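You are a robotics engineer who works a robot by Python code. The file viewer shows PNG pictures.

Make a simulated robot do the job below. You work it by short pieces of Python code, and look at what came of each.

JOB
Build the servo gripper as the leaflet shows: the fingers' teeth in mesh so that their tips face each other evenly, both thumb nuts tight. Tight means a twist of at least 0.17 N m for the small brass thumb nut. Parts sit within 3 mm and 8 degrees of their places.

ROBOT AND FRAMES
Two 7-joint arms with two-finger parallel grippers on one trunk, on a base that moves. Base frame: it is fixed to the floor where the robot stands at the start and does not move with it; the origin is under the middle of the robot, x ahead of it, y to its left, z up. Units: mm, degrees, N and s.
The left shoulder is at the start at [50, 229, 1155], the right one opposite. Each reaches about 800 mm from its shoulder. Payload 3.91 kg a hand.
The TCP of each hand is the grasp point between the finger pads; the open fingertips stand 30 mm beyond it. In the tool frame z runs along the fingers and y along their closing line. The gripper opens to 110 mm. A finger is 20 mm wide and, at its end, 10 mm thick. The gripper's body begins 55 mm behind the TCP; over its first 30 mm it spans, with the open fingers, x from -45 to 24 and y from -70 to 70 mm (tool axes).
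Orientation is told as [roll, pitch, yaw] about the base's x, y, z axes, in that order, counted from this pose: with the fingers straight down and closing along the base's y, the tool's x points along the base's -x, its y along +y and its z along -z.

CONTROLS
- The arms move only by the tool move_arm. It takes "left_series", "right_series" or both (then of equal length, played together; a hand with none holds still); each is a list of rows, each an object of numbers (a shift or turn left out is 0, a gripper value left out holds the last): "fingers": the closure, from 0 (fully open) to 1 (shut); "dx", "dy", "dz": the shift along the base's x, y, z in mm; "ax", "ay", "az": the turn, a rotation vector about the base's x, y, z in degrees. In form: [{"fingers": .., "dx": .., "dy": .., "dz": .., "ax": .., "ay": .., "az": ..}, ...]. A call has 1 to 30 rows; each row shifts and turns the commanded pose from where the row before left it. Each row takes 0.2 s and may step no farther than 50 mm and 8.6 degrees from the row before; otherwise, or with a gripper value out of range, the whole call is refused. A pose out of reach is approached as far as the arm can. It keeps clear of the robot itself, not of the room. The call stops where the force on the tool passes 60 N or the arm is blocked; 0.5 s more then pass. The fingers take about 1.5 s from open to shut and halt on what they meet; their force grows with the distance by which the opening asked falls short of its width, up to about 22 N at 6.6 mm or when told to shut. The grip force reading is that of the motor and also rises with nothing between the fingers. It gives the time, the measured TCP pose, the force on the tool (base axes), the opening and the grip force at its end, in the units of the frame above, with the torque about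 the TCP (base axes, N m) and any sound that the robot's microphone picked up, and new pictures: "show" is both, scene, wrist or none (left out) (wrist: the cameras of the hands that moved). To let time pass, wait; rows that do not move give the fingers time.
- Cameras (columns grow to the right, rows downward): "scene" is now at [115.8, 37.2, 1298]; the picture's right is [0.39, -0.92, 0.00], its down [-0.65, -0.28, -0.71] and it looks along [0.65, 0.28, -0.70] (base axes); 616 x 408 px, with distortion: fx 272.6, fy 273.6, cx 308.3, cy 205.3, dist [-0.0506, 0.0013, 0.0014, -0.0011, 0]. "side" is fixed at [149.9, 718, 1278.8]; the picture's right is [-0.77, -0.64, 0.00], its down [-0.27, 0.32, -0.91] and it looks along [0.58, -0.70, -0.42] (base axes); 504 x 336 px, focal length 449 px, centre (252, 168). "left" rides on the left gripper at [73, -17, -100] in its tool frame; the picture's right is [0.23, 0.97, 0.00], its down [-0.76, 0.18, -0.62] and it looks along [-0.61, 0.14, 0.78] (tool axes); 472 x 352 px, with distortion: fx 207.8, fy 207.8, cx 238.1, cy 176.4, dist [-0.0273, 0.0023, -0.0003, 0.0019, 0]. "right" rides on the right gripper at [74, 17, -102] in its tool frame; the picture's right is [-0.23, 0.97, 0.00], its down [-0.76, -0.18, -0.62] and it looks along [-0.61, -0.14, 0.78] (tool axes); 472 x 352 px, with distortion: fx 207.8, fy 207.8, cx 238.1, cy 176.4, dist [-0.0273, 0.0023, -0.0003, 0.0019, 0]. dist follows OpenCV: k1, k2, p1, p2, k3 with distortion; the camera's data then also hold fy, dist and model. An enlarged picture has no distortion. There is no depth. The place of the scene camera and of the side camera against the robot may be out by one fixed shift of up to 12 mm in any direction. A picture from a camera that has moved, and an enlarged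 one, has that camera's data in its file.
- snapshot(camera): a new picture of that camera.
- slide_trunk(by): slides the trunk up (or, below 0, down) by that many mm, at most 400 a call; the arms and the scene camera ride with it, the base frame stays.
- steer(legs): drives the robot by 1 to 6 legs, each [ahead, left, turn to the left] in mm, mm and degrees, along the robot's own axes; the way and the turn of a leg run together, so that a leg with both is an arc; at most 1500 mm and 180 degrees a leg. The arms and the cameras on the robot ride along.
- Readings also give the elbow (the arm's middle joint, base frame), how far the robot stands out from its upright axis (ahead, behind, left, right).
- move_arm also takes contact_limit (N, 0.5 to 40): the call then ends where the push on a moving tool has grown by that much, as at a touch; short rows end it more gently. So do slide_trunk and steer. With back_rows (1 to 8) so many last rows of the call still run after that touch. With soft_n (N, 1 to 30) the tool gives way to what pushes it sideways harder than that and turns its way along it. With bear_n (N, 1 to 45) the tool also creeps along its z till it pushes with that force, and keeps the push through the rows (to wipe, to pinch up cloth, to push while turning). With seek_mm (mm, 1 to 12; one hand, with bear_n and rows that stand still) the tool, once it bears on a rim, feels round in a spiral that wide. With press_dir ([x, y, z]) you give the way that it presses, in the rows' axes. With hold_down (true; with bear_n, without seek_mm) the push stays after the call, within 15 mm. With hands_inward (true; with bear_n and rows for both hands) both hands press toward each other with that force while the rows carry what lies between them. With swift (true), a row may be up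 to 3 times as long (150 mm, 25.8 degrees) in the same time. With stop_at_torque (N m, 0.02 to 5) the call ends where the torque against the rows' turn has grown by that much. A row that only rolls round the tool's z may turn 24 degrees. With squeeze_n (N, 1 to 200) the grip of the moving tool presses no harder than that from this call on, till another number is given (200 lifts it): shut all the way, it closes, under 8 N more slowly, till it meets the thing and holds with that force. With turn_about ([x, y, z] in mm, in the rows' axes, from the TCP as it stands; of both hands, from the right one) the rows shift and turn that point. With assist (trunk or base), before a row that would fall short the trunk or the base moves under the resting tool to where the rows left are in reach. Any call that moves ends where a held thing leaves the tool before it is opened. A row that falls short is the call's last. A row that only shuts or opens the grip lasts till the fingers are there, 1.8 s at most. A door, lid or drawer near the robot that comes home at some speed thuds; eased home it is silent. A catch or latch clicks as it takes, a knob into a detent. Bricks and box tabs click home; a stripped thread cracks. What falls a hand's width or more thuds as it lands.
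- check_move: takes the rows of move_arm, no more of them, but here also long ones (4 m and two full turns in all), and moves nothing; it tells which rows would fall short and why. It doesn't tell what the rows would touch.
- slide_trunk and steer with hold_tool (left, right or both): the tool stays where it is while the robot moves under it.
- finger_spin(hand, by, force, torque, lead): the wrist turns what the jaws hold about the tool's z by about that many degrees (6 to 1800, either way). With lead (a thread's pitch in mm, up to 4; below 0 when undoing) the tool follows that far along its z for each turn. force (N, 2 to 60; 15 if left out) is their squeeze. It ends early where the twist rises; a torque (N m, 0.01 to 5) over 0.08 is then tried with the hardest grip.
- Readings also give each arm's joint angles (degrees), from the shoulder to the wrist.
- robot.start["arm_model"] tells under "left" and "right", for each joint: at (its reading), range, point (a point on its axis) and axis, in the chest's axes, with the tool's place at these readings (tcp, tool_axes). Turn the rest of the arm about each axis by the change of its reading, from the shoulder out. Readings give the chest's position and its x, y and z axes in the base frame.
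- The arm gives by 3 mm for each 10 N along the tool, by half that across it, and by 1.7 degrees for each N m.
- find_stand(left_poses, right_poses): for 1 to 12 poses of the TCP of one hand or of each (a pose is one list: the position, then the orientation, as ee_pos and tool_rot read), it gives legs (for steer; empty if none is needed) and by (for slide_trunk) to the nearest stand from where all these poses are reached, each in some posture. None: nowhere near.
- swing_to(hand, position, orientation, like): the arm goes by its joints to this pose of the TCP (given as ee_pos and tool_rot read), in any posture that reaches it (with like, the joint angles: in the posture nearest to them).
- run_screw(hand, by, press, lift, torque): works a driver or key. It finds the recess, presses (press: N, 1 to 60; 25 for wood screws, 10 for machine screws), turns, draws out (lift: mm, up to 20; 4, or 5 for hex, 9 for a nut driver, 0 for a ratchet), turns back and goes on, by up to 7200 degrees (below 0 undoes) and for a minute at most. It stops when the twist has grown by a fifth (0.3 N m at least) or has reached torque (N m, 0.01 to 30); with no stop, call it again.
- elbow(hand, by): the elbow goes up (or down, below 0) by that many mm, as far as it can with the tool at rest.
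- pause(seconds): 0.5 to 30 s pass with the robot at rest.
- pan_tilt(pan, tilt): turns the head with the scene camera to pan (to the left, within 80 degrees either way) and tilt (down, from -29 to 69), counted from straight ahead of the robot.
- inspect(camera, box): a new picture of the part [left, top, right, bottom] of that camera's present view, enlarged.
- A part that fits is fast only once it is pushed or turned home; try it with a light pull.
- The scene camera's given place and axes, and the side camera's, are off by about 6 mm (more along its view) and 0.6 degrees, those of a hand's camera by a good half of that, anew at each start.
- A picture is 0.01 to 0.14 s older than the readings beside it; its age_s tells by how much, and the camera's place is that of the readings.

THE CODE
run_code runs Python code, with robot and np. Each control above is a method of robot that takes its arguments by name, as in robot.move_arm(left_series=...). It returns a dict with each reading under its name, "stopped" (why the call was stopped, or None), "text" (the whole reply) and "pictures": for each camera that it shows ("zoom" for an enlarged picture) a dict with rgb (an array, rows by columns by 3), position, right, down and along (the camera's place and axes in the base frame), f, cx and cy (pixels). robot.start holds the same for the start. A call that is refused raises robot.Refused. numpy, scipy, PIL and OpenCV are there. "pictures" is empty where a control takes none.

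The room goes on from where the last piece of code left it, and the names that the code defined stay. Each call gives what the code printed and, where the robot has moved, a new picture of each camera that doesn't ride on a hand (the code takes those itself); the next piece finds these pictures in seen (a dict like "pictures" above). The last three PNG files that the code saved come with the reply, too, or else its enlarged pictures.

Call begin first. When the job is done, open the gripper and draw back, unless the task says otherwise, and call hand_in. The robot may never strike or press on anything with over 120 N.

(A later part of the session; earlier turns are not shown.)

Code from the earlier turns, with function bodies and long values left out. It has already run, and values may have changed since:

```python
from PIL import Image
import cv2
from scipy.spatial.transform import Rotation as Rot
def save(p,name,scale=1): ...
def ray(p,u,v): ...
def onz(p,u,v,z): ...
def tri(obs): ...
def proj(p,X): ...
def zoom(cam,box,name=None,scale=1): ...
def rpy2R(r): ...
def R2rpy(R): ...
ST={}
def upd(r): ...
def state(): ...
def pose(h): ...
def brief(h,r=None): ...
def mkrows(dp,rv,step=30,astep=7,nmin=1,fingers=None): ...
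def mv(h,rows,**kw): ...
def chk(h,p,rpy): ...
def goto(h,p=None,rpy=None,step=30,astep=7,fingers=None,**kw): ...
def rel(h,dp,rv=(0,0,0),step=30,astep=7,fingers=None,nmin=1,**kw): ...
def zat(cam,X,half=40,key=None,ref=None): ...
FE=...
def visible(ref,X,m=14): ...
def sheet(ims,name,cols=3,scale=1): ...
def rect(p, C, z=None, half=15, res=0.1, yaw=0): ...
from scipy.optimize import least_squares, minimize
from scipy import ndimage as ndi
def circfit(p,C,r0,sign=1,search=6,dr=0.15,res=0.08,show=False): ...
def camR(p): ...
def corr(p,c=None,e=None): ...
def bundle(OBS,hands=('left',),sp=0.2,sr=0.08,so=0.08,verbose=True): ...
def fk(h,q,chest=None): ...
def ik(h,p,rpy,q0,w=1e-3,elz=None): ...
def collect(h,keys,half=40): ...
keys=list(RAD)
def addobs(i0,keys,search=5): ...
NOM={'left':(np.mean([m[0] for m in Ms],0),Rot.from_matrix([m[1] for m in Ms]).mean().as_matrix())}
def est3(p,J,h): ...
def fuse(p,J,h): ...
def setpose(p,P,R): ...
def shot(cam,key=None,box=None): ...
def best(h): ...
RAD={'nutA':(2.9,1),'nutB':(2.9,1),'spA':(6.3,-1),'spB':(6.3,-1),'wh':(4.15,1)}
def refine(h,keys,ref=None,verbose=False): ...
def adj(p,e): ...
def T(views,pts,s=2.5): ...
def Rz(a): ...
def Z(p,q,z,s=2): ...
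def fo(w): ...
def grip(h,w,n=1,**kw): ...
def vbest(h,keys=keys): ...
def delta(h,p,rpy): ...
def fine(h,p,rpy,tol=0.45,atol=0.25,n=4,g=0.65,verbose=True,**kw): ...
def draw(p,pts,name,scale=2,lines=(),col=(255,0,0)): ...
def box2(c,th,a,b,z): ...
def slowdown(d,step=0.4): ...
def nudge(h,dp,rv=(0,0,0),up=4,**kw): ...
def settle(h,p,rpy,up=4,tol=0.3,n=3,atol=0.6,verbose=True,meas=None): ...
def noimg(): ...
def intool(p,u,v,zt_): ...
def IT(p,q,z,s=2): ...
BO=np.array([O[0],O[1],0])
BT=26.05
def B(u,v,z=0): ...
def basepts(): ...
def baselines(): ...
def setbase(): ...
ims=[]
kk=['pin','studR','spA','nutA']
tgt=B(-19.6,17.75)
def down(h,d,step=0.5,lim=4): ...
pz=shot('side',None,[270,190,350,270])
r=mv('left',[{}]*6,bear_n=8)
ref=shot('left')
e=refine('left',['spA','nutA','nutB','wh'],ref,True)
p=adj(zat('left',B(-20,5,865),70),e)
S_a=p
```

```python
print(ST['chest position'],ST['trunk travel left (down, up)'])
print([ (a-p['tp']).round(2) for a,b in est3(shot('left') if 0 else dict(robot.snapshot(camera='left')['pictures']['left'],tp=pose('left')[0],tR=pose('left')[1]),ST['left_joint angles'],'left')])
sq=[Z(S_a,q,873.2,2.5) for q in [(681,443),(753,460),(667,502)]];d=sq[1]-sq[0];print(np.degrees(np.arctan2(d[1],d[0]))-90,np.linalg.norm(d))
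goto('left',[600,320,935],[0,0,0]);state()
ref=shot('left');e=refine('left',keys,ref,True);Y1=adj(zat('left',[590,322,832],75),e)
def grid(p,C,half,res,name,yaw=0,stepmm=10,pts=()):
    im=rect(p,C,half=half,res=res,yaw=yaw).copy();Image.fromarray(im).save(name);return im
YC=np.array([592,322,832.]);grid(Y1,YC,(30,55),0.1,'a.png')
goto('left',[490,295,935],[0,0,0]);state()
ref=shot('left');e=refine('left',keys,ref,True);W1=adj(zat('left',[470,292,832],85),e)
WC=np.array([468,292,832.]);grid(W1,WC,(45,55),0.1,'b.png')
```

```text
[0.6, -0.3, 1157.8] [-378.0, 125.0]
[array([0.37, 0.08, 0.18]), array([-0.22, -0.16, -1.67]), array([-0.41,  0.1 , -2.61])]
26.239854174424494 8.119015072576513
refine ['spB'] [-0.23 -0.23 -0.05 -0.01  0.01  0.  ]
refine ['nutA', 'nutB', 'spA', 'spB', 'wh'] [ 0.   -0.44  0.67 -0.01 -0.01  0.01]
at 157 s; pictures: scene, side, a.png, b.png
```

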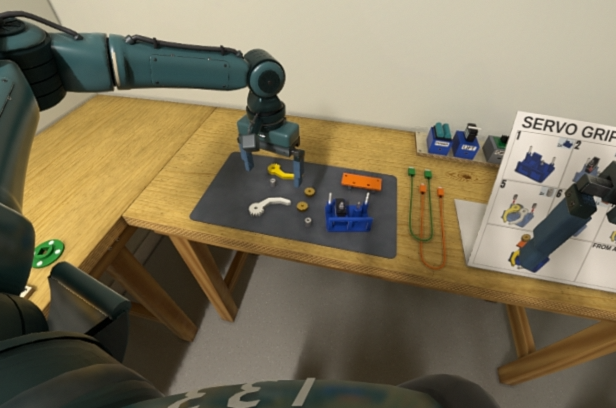

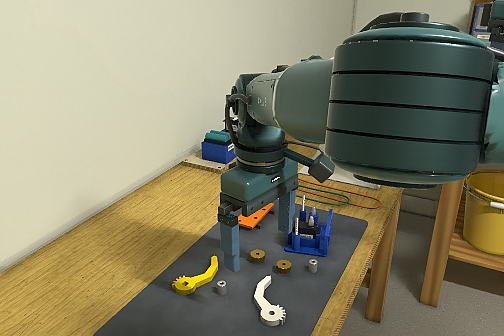

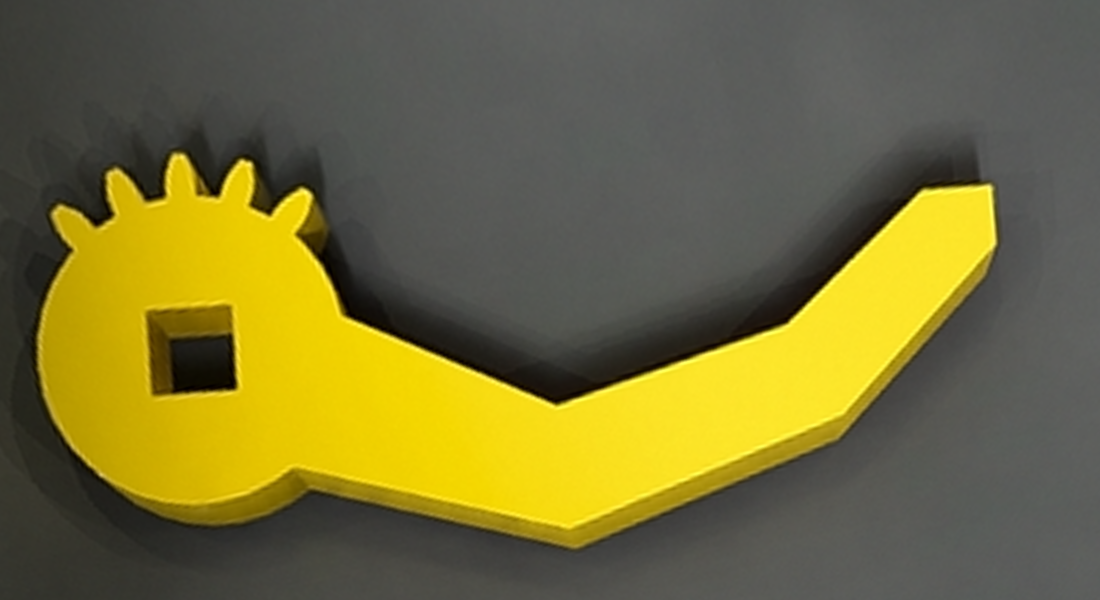

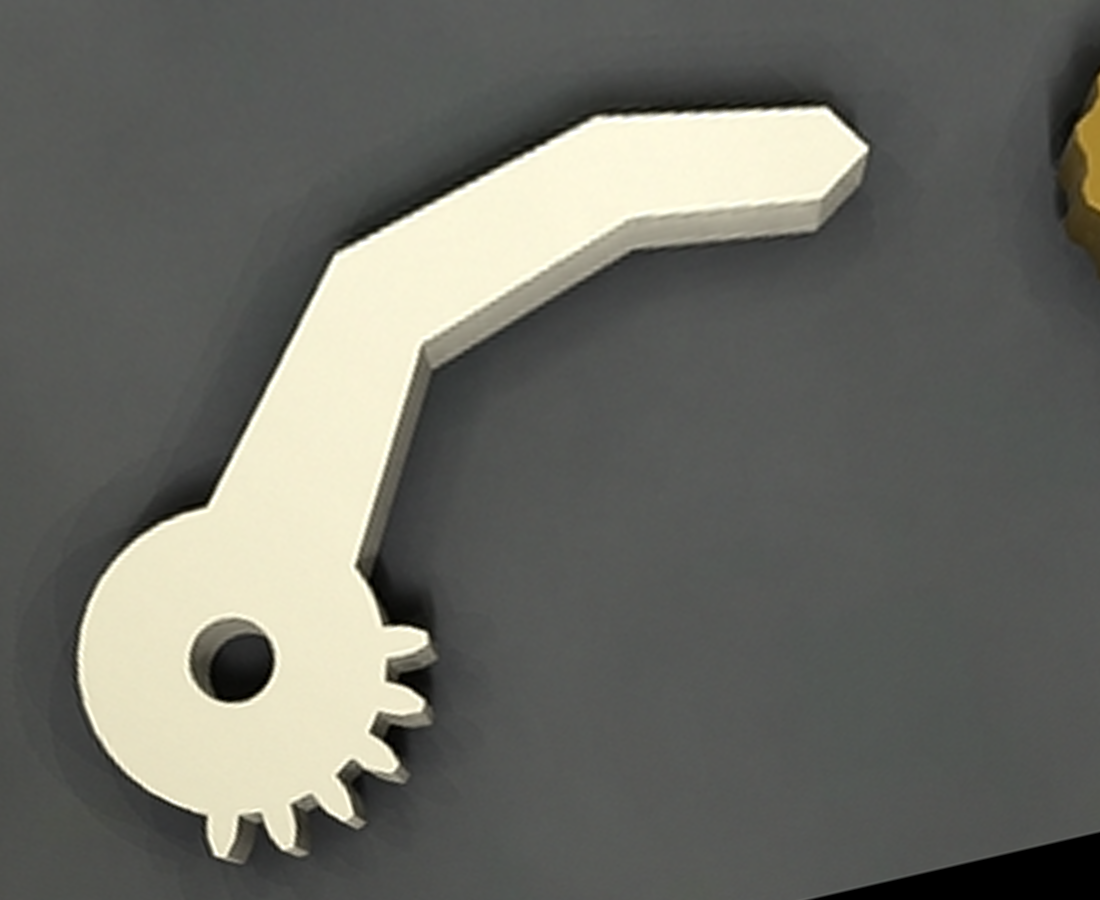

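```python
def est3(p,J,h):
    Rm=NOM[h][1];R2=camR(p)@Rm.T if 'raw' not in p else p['raw']['R']@Rm.T
    o=p['position'] if 'raw' not in p else p['raw']['position']
    ch=np.array([0,0,1155.+128-ST['trunk travel left (down, up)'][1]])
    P3,R3,_=fk(h,J,ch)
    return [(p['tp'],p['tR']),(o-R2@NOM[h][0],R2),(P3,R3)]
def px2w(C,half,res,q): return np.array([C[0]+half[0]-(q[1]+.5)*res,C[1]+half[1]-(q[0]+.5)*res,C[2]])
YH=px2w(YC,(30,55),.1,(191.75,350));YA=4.1
WH=px2w(WC,(45,55),.1,(233,658));WA=-133.8
arm_y=np.array([Rz(-YA)@(px2w(YC,(30,55),.1,q)-YH) for q in [(343,316),(557,405),(788,322),(923,188),(991,185),(995,244),(842,411),(571,527),(294,467)]])
arm_w=np.array([Rz(-WA)@(px2w(WC,(45,55),.1,q)-WH) for q in [(356,566),(423,342),(630,219),(821,199),(867,148),(826,107),(599,116),(336,254),(208,506)]])
print(np.c_[arm_y[:,:2],arm_w[:,:2]].round(1))
ARM=(arm_y+arm_w*[1,-1,1])/2
def fmodel(col):
    s=1 if col=='y' else -1
    L=[ARM*[1,s,1]]
    a0=np.arctan2(ARM[-1,1],ARM[-1,0])%(2*np.pi)
    t=np.linspace(a0,np.radians(48 if col=='y' else 58),30);L.append(np.c_[15.5*np.cos(t),s*15.5*np.sin(t),0*t])
    if col=='y': L.append(np.array([[4.3,4.3,0],[4.3,-4.3,0],[-4.3,-4.3,0],[-4.3,4.3,0],[4.3,4.3,0]]))
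    else: t=np.linspace(0,2*np.pi,25);L.append(np.c_[4.2*np.cos(t),4.2*np.sin(t),0*t])
    for a in ([-40,-20,0,20,40] if col=='y' else [-50,-30,-10,10,30,50]):
        L.append(np.array([[15.5,1.5,0],[17.2,1.55,0],[18.5,1.2,0],[19.9,.5,0],[19.9,-.5,0],[18.5,-1.2,0],[17.2,-1.55,0],[15.5,-1.5,0]])@Rz(a).T)
    return L
def place(L,c,R): return [l@R.T+c for l in L]
def draw(p,pts,name,scale=2,lines=(),col=(255,0,0),olines=()):
    im=cv2.resize(np.ascontiguousarray(p['rgb']).astype(np.uint8),None,fx=scale,fy=scale,interpolation=cv2.INTER_CUBIC)
    f=lambda X:((proj(p,X)+.5)*scale-.5)
    for X in pts:
        u,v=f(X)[0];cv2.drawMarker(im,(int(round(u)),int(round(v))),col,cv2.MARKER_CROSS,9,1)
    for L in lines: cv2.polylines(im,[(f(np.array(L))*16).astype(np.int32)],True,col,1,cv2.LINE_AA,4)
    for L in olines: cv2.polylines(im,[(f(np.array(L))*16).astype(np.int32)],False,col,1,cv2.LINE_AA,4)
    if name: Image.fromarray(im).save(name)
    return im
psi=YA-111.5;gy=YH+Rz(psi)@[25,0,0];print(YH,gy,psi)
goto('left',[gy[0],gy[1],930],[0,0,psi],fingers=fo(30));goto('left',[gy[0],gy[1],885],[0,0,psi],step=10)
settle('left',[gy[0],gy[1],880],[0,0,psi],n=2);brief('left')
p=zat('left',YH+Rz(psi)@[12,0,0],80);draw(p,[],'a.png',2.5,olines=place(fmodel('y'),YH,Rz(YA)))
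```

```text
[[  2.3 -15.3   2.5  15.2]
 [ -8.1 -36.   -8.2  36. ]
 [ -1.5 -59.7  -1.7  59.2]
 [ 10.9 -74.1  10.7  73.8]
 [ 10.7 -80.9  10.5  80.7]
 [  4.8 -80.9   4.7  80.8]
 [-10.7 -64.4 -11.1  64.5]
 [-20.4 -36.6 -20.5  36.3]
 [-12.4  -9.4 -12.3   9.2]]
[586.95  357.775 832.   ] [579.47398019 333.91899179 832.        ] -107.4
  err [-0.7  -0.17 -4.78] [0.13 0.09 0.17]
  err [-0.59 -0.06 -0.41] [0.1  0.13 0.13]
  err [-0.71 -0.41  0.09] [0.09 0.16 0.13]
left pos [580.0, 333.2, 880.1] rot [0.1, 0.0, -107.5] F [0.6, 0.2, -0.5] T [0.0, -0.01, 0.0] w 29.7 gf 0.0 J [89.3, 40.2, -106.5, 60.9, 98.0, -74.8, -87.8] stop None
at 168 s; pictures: scene, side, a.png
```

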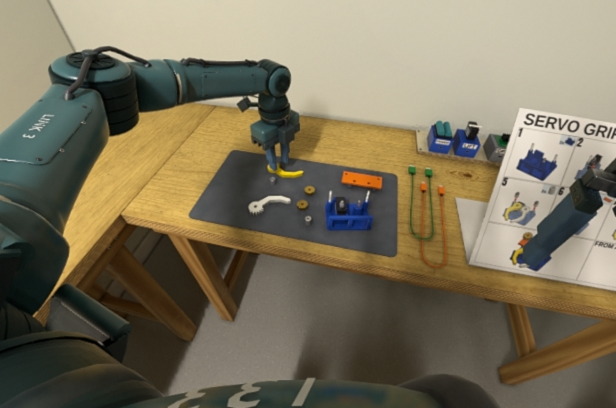

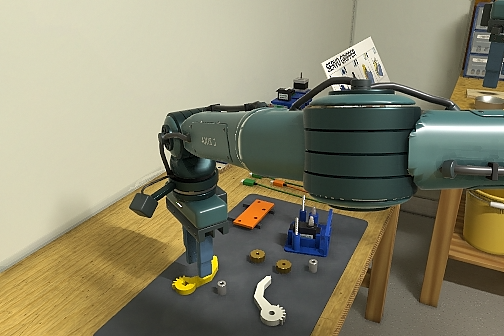

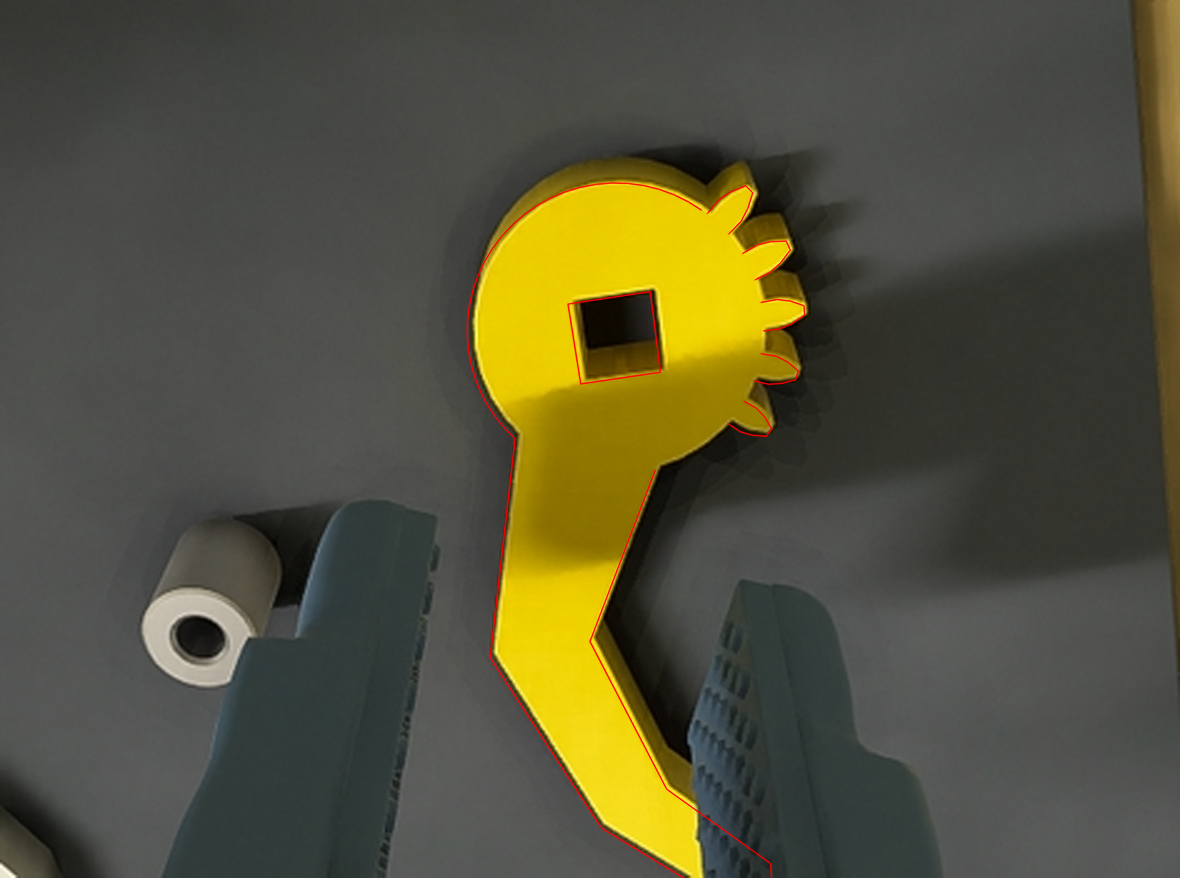

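```python
down('left',21,1.5,4)
settle('left',[gy[0],gy[1],855.8],[0,0,psi],n=1);brief('left')
g0=zat('left',YH+Rz(psi)@[8,0,0],70)
mv('left',[dict(fingers=fo(w)) for w in (25,21,18,15,12)]+[dict(fingers=1.0)]+[{}]*3);brief('left')
g1=zat('left',YH+Rz(psi)@[8,0,0],70);YZ=(g1['tR'].T@(YH-g1['tp']));print(YZ)
rel('left',[0,0,10],step=2);rel('left',[0,0,30],step=10);state();brief('left')
P,R=pose('left');g2=zat('left',P+R@(YZ-[8,0,0]),70)
sheet([draw(g,[],None,1.4,olines=place(fmodel('y'),g['tp']+g['tR']@YZ,g['tR']@g1['tR'].T@Rz(YA))) for g in (g1,g2)],'a.png',2)
```

```text
z [580.1, 335.2, 859.3] F [0.2, 0.2, -0.4] None []
  err [-0.65 -0.24 -3.84] [0.1  0.1  0.17]
  err [ 0.42 -0.11  0.22] [0.1  0.14 0.14]
left pos [578.5, 334.1, 855.0] rot [0.1, 0.0, -107.5] F [-0.4, -0.2, -0.5] T [0.02, 0.01, 0.03] w 29.7 gf 0.1 J [87.5, 39.1, -108.5, 59.4, 98.9, -71.6, -88.4] stop None
left pos [578.5, 334.0, 855.0] rot [0.1, 0.0, -107.5] F [-0.1, -1.5, -0.1] T [-0.02, -0.03, -0.01] w 14.1 gf 21.8 J [87.5, 39.1, -108.5, 59.4, 98.9, -71.6, -88.4] stop None
[25.05787666  0.27333197 23.51107457]
left pos [578.3, 334.0, 896.0] rot [0.1, 0.0, -107.5] F [0.4, -0.7, 0.1] T [-0.02, 0.02, 0.0] w 14.1 gf 21.5 J [91.3, 40.7, -106.9, 62.2, 98.6, -76.2, -87.3] stop None
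at 179 s; pictures: scene, side, a.png
```

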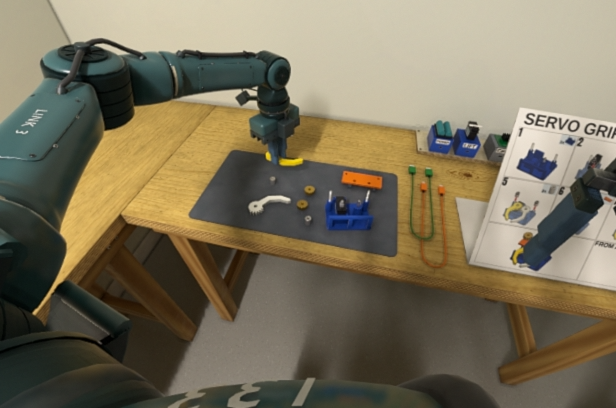

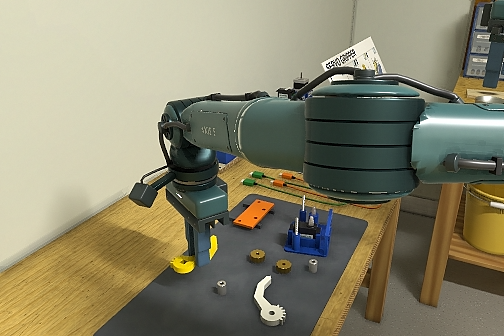

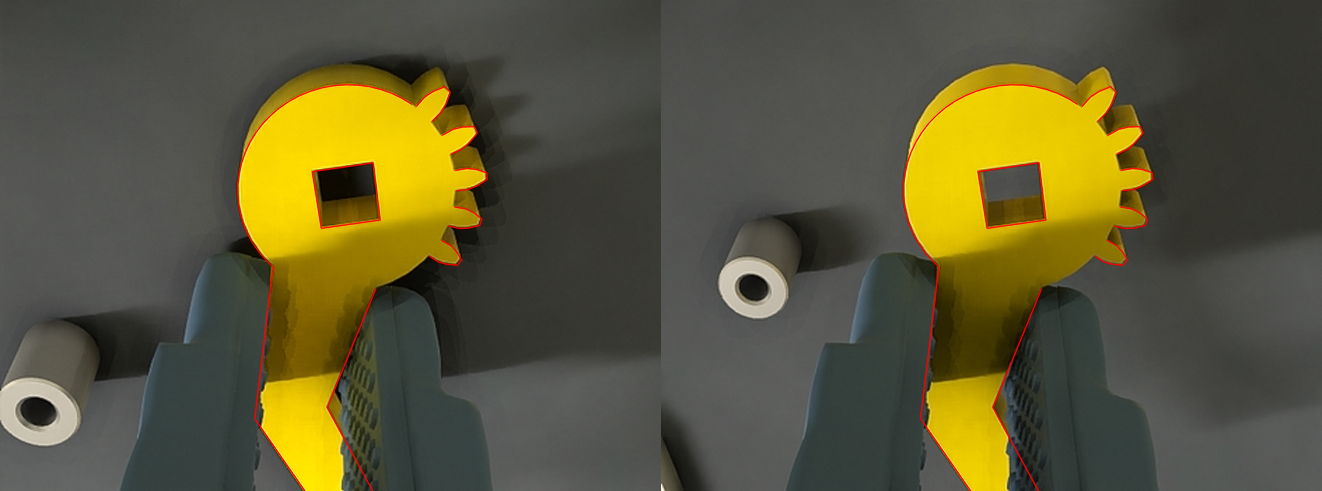

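```python
def edgefit(p,L,c,R,dof='xyt',rng=0.8,it=3,step=0.5,mask=None,verbose=True):
    # L: polylines in the part frame; (c,R) world pose. returns the refined pose
    S=[];Tn=[]
    for l in L:
        for a,b in zip(l[:-1],l[1:]):
            n=max(1,int(np.linalg.norm(b-a)/step))
            for k in range(n): S.append(a+(b-a)*(k+.5)/n);Tn.append((b-a)/np.linalg.norm(b-a))
    S=np.array(S);Tn=np.array(Tn)
    if mask is not None: m=mask(S);S=S[m];Tn=Tn[m]
    img=cv2.GaussianBlur(np.log(p['rgb'].astype(np.float32)+20),(0,0),0.8)
    idx={'x':0,'y':1,'z':2,'r':3,'p':4,'t':5};ids=[idx[d] for d in dof]
    def app(x):
        e=np.zeros(6);e[ids]=x;return c+R@e[:3],R@Rot.from_rotvec(np.radians(e[3:])).as_matrix()
    x=np.zeros(len(ids))
    for k in range(it):
        cc,RR=app(x);W=S@RR.T+cc;uv=proj(p,W);t=proj(p,W+0.1*Tn@RR.T)-uv;t/=np.linalg.norm(t,axis=1)[:,None];nr=np.c_[-t[:,1],t[:,0]]
        sc=p['f']/((cc-p['position'])@p['along']);rr=max(2,rng*sc/(1+k));o=np.arange(-rr,rr+.01,0.25)
        Q=uv[:,None]+o[None,:,None]*nr[:,None]
        V=np.stack([ndi.map_coordinates(img[...,ch],[Q[...,1],Q[...,0]],order=1,mode='nearest') for ch in range(3)],-1)
        G=np.linalg.norm(np.gradient(V,axis=1),axis=2)*4;j=G.argmax(1);g=G.max(1)
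        H,Wd=img.shape[:2]
        ok=(g>0.06)&(j>0)&(j<len(o)-1)&(uv[:,0]>3)&(uv[:,0]<Wd-4)&(uv[:,1]>3)&(uv[:,1]<H-4)
        tg=uv+o[j][:,None]*nr
        def f(x):
            cc,RR=app(x);return np.r_[((proj(p,S[ok]@RR.T+cc)-tg[ok])*nr[ok]).sum(1)/sc/0.08,x*0.2]
        s=least_squares(f,x,loss='cauchy');x=s.x
    if verbose: print('edgefit',dof,x.round(2),'n',ok.sum(),'/',len(S),'med',round(float(np.median(np.abs(s.fun))*0.08),3))
    return app(x)
YR=g1['tR'].T@Rz(YA)
c,Rr=edgefit(g2,fmodel('y'),g2['tp']+g2['tR']@YZ,g2['tR']@YR,mask=lambda S:np.linalg.norm(S,axis=1)<21)
YZ=g2['tR'].T@(c-g2['tp']);YR=g2['tR'].T@Rr;print(YZ)
def toolfor(c,R,z_,R_):
    Rt=R@R_.T;return c-Rt@z_,R2rpy(Rt)
tp_,rp_=toolfor(B(-22,18,900),Rz(BT+0.2-90),YZ,YR);print(tp_,rp_)
goto('left',[570,300,945],None);print(chk('left',[tp_[0],tp_[1],945],rp_))
goto('left',[tp_[0],tp_[1],945],rp_);goto('left',tp_+[0,0,4],rp_,step=5,contact_limit=4)
FE['shaft']=B(-22,18,880.6);RAD['shaft']=(1.95,0);RAD['pin']=(1.95,0)
kk=['pin','studR','studL','shaft','spA']
settle('left',tp_,rp_,meas=lambda:vbest('left',kk),n=2);brief('left')
ref=shot('left');e=refine('left',kk,ref,True)
p=adj(zat('left',B(-15,5,885),85),e);draw(p,basepts()+[FE['shaft']],'a.png',2.5,baselines(),olines=place(fmodel('y'),p['tp']+p['tR']@YZ,p['tR']@YR))
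```

```text
edgefit xyt [ 0.    0.13 -0.11] n 219 / 271 med 0.052
[25.17749105  0.22882363 23.51083796]
[478.56568813 136.49401302 923.53317696] [   0.16334123   -0.05256076 -175.2812268 ]
every row is in reach
  err [ 0.12 -1.26 -4.94] [-0.02 -0.01  0.13]
  err [ 0.48 -1.11  1.81] [-0.04 -0.09  0.09]
  err [-0.62  0.84 -0.77] [-0.07 -0.02  0.16]
left pos [479.2, 134.0, 923.9] rot [0.1, -0.1, -175.4] F [0.7, 0.2, 0.4] T [0.02, 0.03, 0.0] w 14.1 gf 21.8 J [94.6, 33.3, -104.2, 95.1, 93.0, -78.0, -114.4] stop None
refine ['studL', 'spA'] [-0.07  0.64 -0.15 -0.   -0.02 -0.  ]
at 190 s; pictures: scene, side, a.png
```

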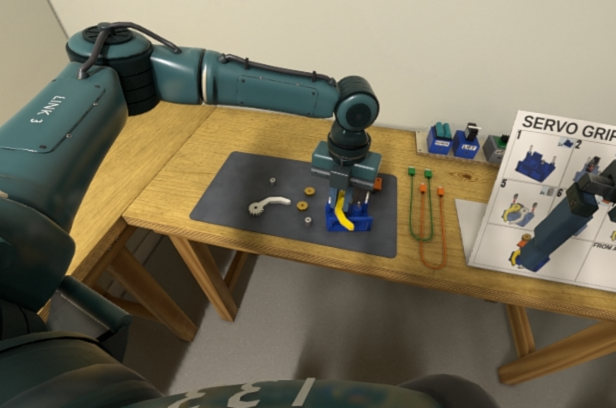

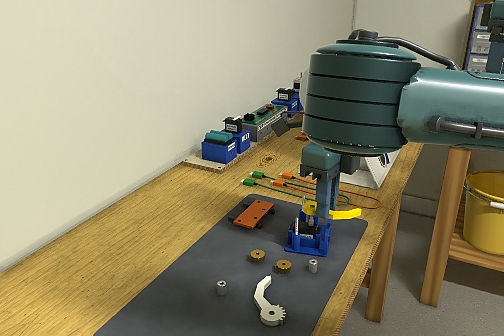

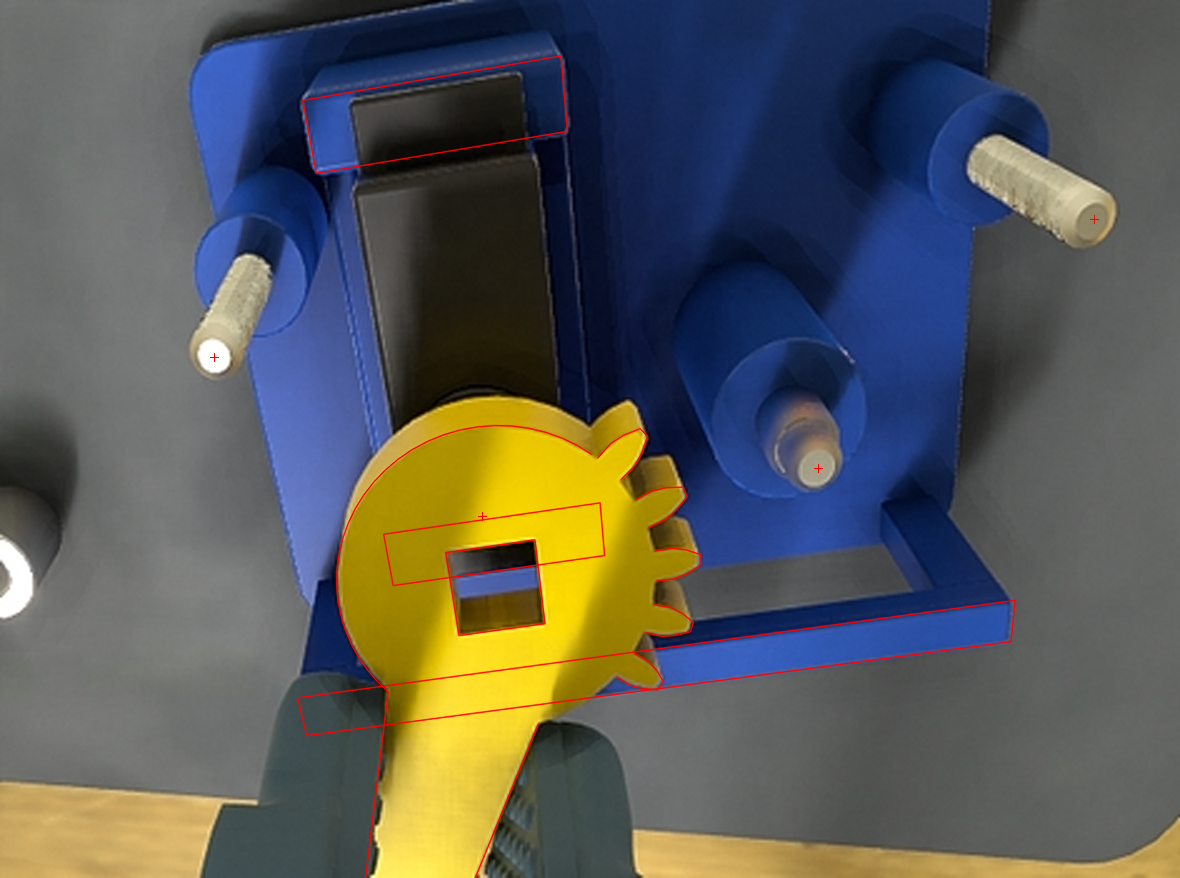

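```python
def refine(h,keys,ref=None,verbose=False):
    ref=ref or shot(h);obs=[]
    for k in keys:
        if not visible(ref,FE[k],10): continue
        z=zat(h,FE[k],40,ref=ref);sm=RAD[k][0]<2.2
        X,r,sc,im=circfit(z,FE[k],*RAD[k],search=1.5,dr=0.05,res=0.05 if sm else 0.08)
        if sc>(0.7 if sm else 1.15): obs.append((z,FE[k],proj(z,X)[0],k,round(sc,2)))
    def f(e):
        r=[]
        for z,X,uv,k,_ in obs:
            q=corr(z,None,e);r+=list((proj(q,X)[0]-uv)*((X-q['position'])@q['along'])/q['f']/0.06)
        return np.r_[r,e[:3]/0.35,e[3:]/0.04]
    s=least_squares(f,np.zeros(6),loss='soft_l1',f_scale=2)
    if verbose: print('refine',[o[3:] for o in obs],s.x.round(2),'res',(s.fun[:-6]*.06).round(2))
    return s.x
def nudge(h,dp,rv=(0,0,0),up=3,**kw):
    dp=np.array(dp,float)
    rows=mkrows(dp+[0,0,up],np.array(rv,float),0.7,0.5)
    if len(rows)>14: rows=mkrows(dp+[0,0,up],np.array(rv,float),15,5,nmin=14)
    return mv(h,rows+(slowdown(up,max(0.4,up/12)) if up else [])+[{}]*3,**kw)
kk=['pin','studR','studL','spA']
settle('left',tp_-[0,0,8],rp_,meas=lambda:vbest('left',kk),n=4,tol=0.25)
down('left',9.5,0.4,3)
def partpos(h,z_,R_,kk):
    ref=shot(h);e=refine(h,kk,ref,True);q=adj(ref,e);c=q['tp']+q['tR']@z_;R=q['tR']@R_
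    cb=Rz(-BT)@(c-BO);print('part in base frame',cb.round(2),'rpy',(Rot.from_matrix(Rz(-BT)@R).as_euler('xyz',degrees=True)).round(2));return e,cb
e,cb=partpos('left',YZ,YR,kk)
p=adj(zat('left',B(-22,12,880),50),e);draw(p,basepts()+[FE['shaft']],'a.png',2,olines=place(fmodel('y'),p['tp']+p['tR']@YZ,p['tR']@YR))
```

```text
err [-0.66  0.86 -8.57] [-0.05  0.02  0.13]
  err [-0.26 -0.07  0.51] [-0.1   0.03  0.11]
  err [0.14 0.12 0.53] [-0.1   0.04  0.1 ]
  err [ 0.1   0.09 -0.81] [-0.11 -0.    0.11]
  err [ 0.03 -0.06  0.91] [-0.03  0.03  0.14]
  z [478.8, 135.8, 906.2] F [0.3, -0.1, -0.1] None []
refine [('pin', np.float64(0.99)), ('studR', np.float64(0.93)), ('studL', np.float64(1.17)), ('spA', np.float64(1.31))] [ 0.08  0.51 -0.04  0.01 -0.03 -0.01] res [ 0.02  0.07 -0.02 -0.07  0.01  0.09 -0.02 -0.1 ]
part in base frame [-21.86  17.84 882.42] rpy [  0.09   0.04 -89.9 ]
at 211 s; pictures: scene, side, a.png
```

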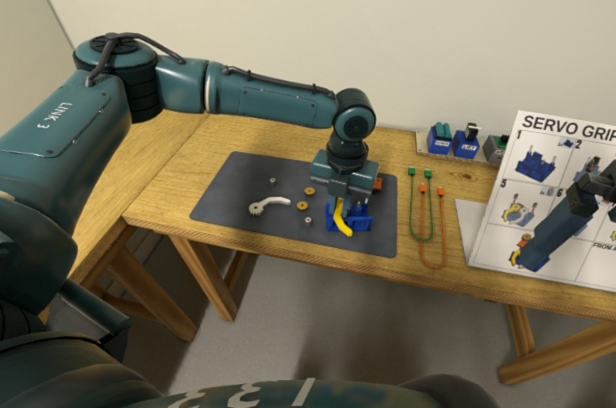

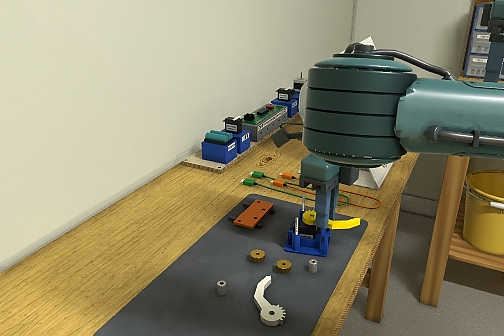

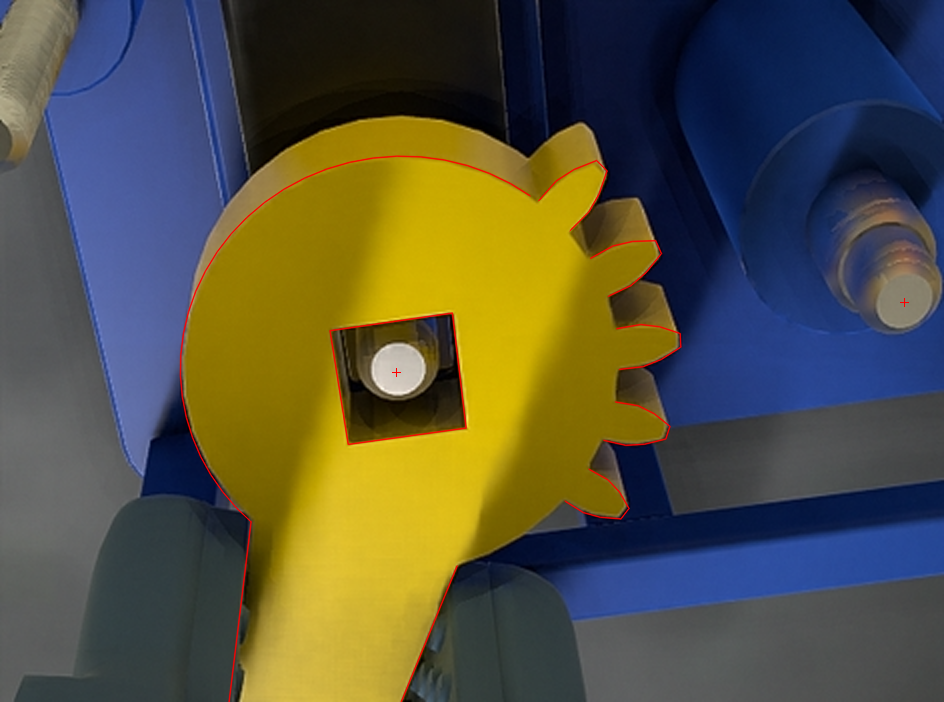

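```python
r=down('left',12,0.4,3);state();print(ST['left_mean force'])
e,cb=partpos('left',YZ,YR,kk)
p=adj(zat('left',B(-22,12,875),60),e);draw(p,basepts()+[FE['shaft']],'a.png',2,olines=place(fmodel('y'),p['tp']+p['tR']@YZ,p['tR']@YR))
pz=shot('side',None,[280,185,370,255]);save(pz,'c.png',1.8)
```

```text
z [478.6, 135.0, 897.8] F [0.9, -1.1, 1.0] stopped in row 27 (left hand): the force on the tool changed by as much as was asked; the commanded pose now lies on the row's line, as far along as the tool got []
[0.0, 0.3, 0.7]
refine [('pin', np.float64(0.91)), ('studR', np.float64(0.9)), ('studL', np.float64(1.15)), ('spA', np.float64(1.31))] [ 0.3   0.41 -0.8  -0.   -0.02  0.02] res [ 0.    0.05 -0.02 -0.11 -0.01  0.11  0.02 -0.08]
part in base frame [-22.42  17.95 873.71] rpy [  0.06   0.04 -89.91]
at 217 s; pictures: scene, side, a.png, c.png
```

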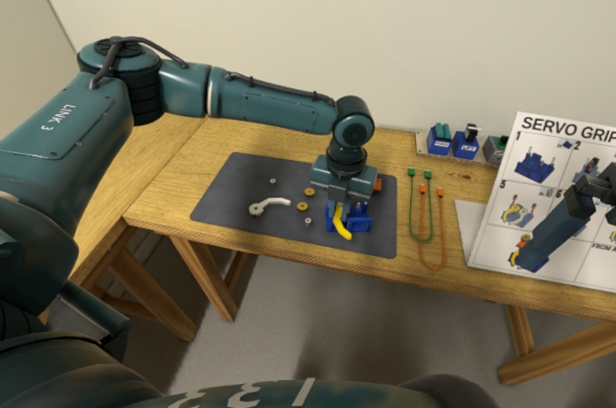

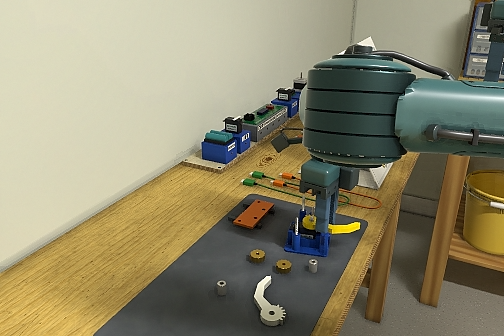

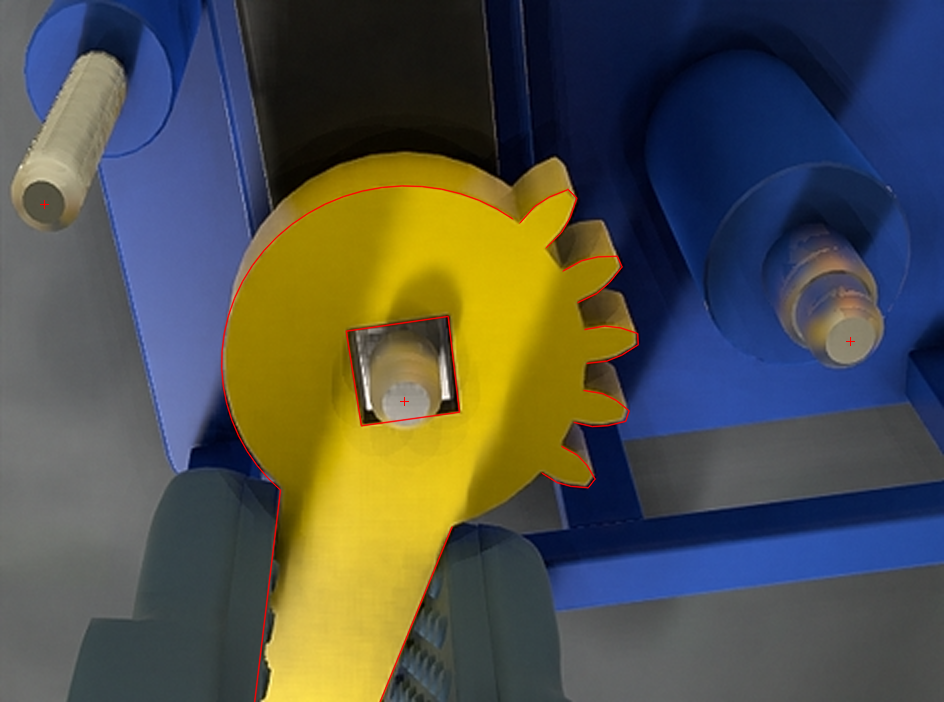

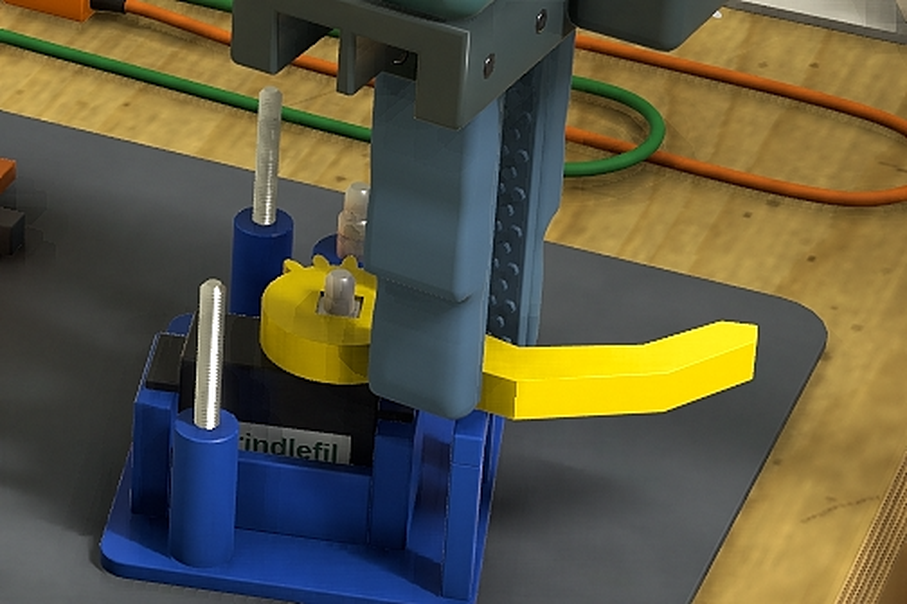

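```python
for i in range(6):
    mv('left',[dict(dz=-0.35)]*2+[{}]*3);print(ST['left_ee_pos'],ST.get('left_mean force'),ST['left_ft_torque'])
    if ST['left_mean force'][2]>4: break
e,cb=partpos('left',YZ,YR,kk)
p=adj(zat('left',B(-22,12,875),60),e);draw(p,basepts()+[FE['shaft']],'a.png',2,olines=place(fmodel('y'),p['tp']+p['tR']@YZ,p['tR']@YR))
```

```text
[478.6, 134.9, 897.8] [-0.16, -0.24, 2.72] [0.0, -0.06, 0.02]
[479.1, 135.0, 897.8] [-1.36, -0.21, 4.96] [-0.03, -0.05, 0.01]
refine [('pin', np.float64(0.92)), ('studR', np.float64(0.92)), ('studL', np.float64(1.18)), ('spA', np.float64(1.29))] [ 0.16  0.58 -0.62  0.02  0.02  0.05] res [-0.01  0.01 -0.03 -0.1   0.04  0.04 -0.01  0.01]
part in base frame [-21.98  17.78 873.8 ] rpy [  0.08   0.03 -89.88]
at 219 s; pictures: scene, side, a.png
```

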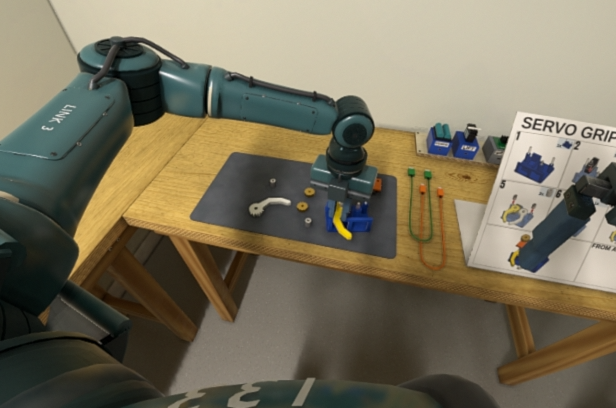

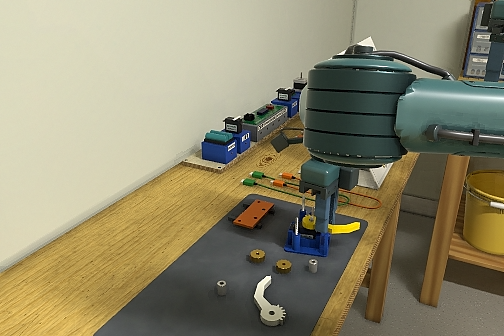

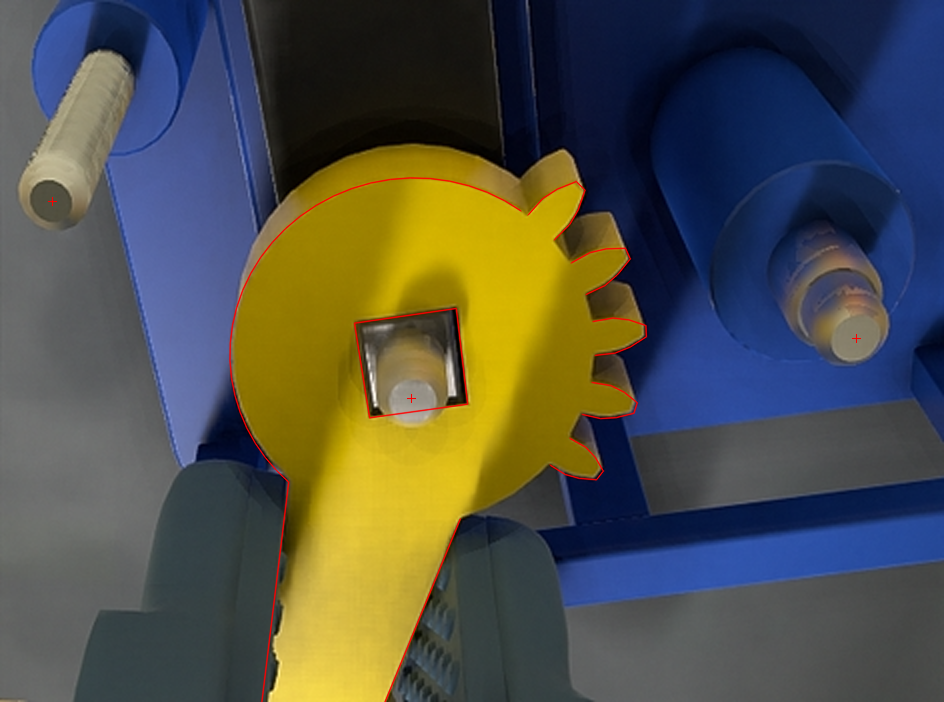

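```python
def depth(p,C,half,top,bot):
    a=px2w(C,half,.1,top);b=px2w(C,half,.1,bot);o=p['position']
    d=b-o;t=((a-o)[:2]@d[:2])/(d[:2]@d[:2]);return (o+t*d).round(2)
print(depth(Y1,YC,(30,55),(571,527),(575,549)),depth(Y1,YC,(30,55),(842,411),(836,440)),depth(W1,WC,(45,55),(821,199),(817,231)),depth(W1,WC,(45,55),(630,219),(631,250)),depth(W1,WC,(45,55),(423,342),(432,371)))
pz=shot('side',None,[292,208,376,264]);save(pz,'b.png',2)
pz=shot('scene',None,[305,185,395,245]);save(pz,'c.png',1.6)
```

```text
[569.17 320.11 822.47] [580.86 292.78 821.37] [493.01 264.66 823.38] [491.05 284.02 823.35] [478.69 304.82 822.57]
at 219 s; pictures: b.png, c.png
```

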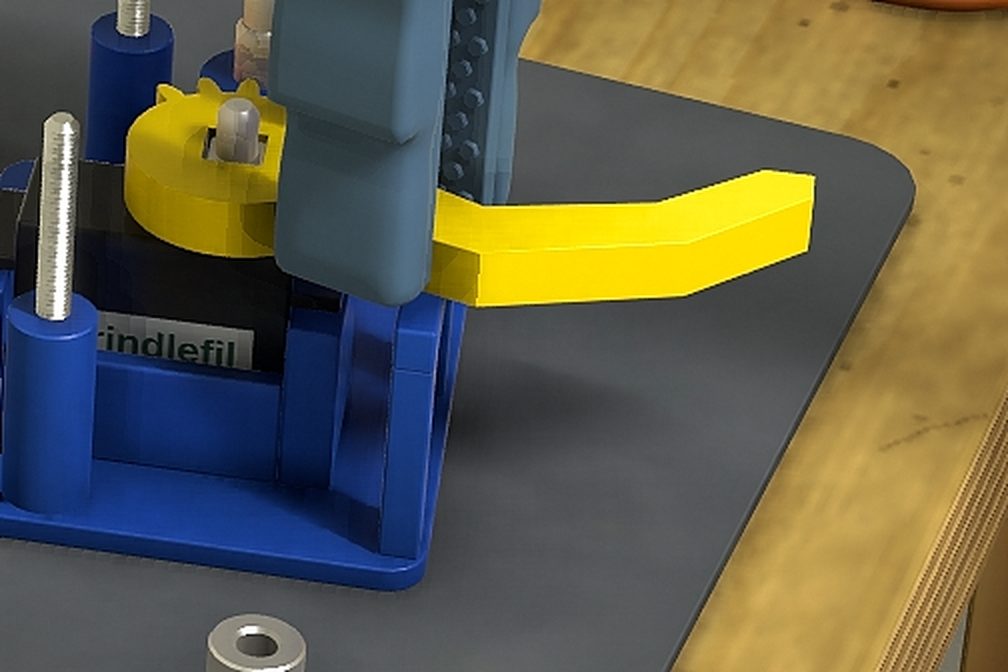

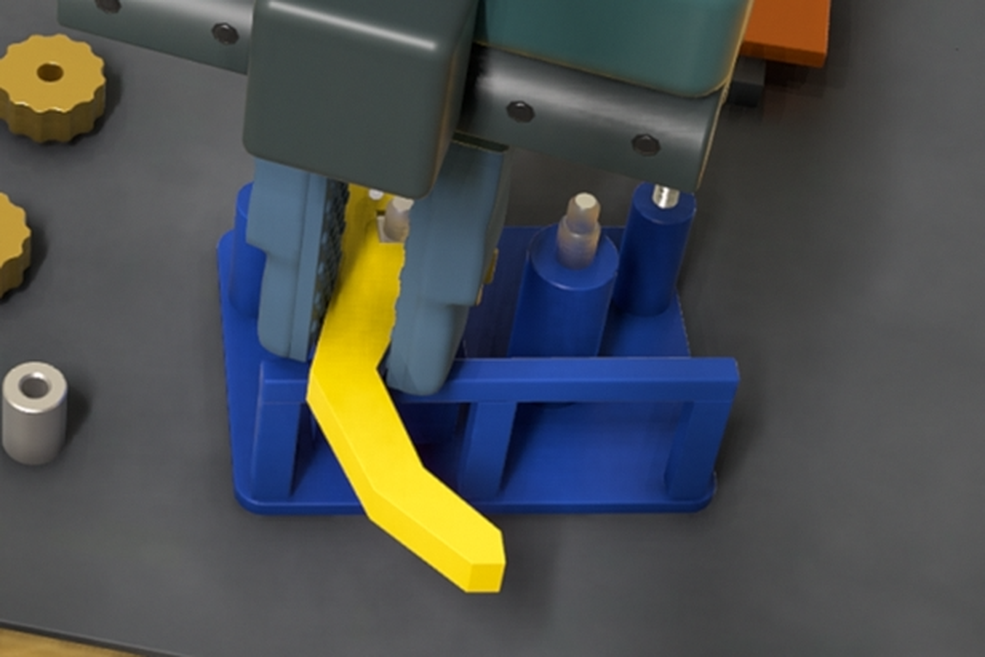

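```python
MAT=822.8
mv('left',[dict(dz=0.35)]*3+[{}]*2);brief('left')
grip('left',22);mv('left',[{}]*2);brief('left')
rel('left',[0,0,20],step=2,contact_limit=3);rel('left',[0,0,25],step=10)
goto('left',[510,135,945],[0,0,-100],fingers=0);goto('left',[505,130,945],[0,0,BT-10])
ref=shot('left');e=refine('left',['spA','nutA','nutB','wh'],ref,True)
p=adj(zat('left',B(-35,8,870),95),e);A1=p
cY,RY=edgefit(p,fmodel('y'),B(-22,18,873.5),Rz(BT-90),rng=1.5);print(Rz(-BT)@(cY-BO),Rot.from_matrix(Rz(-BT)@RY).as_euler('xyz',degrees=True))
draw(p,basepts()+[FE['shaft']],'a.png',2.5,baselines(),olines=place(fmodel('y'),cY,RY))
```

```text
left pos [479.1, 135.0, 897.8] rot [0.1, 0.0, -175.4] F [-0.9, 0.3, 2.7] T [0.0, -0.03, -0.01] w 14.1 gf 21.5 J [91.6, 32.8, -105.6, 94.2, 90.3, -75.1, -114.2] stop None
left pos [478.2, 136.6, 897.6] rot [0.1, 0.0, -175.4] F [-0.6, 0.0, 0.2] T [-0.03, -0.01, -0.03] w 22.4 gf 0.0 J [91.6, 32.9, -105.6, 94.3, 90.3, -75.1, -114.2] stop None
refine [('spA', np.float64(1.33)), ('nutA', np.float64(1.34)), ('nutB', np.float64(1.35)), ('wh', np.float64(1.27))] [-0.08  0.45 -0.7  -0.01  0.01 -0.15] res [ 0.09  0.01 -0.01 -0.02 -0.01 -0.03 -0.04  0.03]
edgefit xyt [ 0.42  0.23 -0.06] n 476 / 561 med 0.096
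[-21.77249695  17.57624713 873.5       ] [  0.           0.         -90.06469695]
at 231 s; pictures: scene, side, a.png
```

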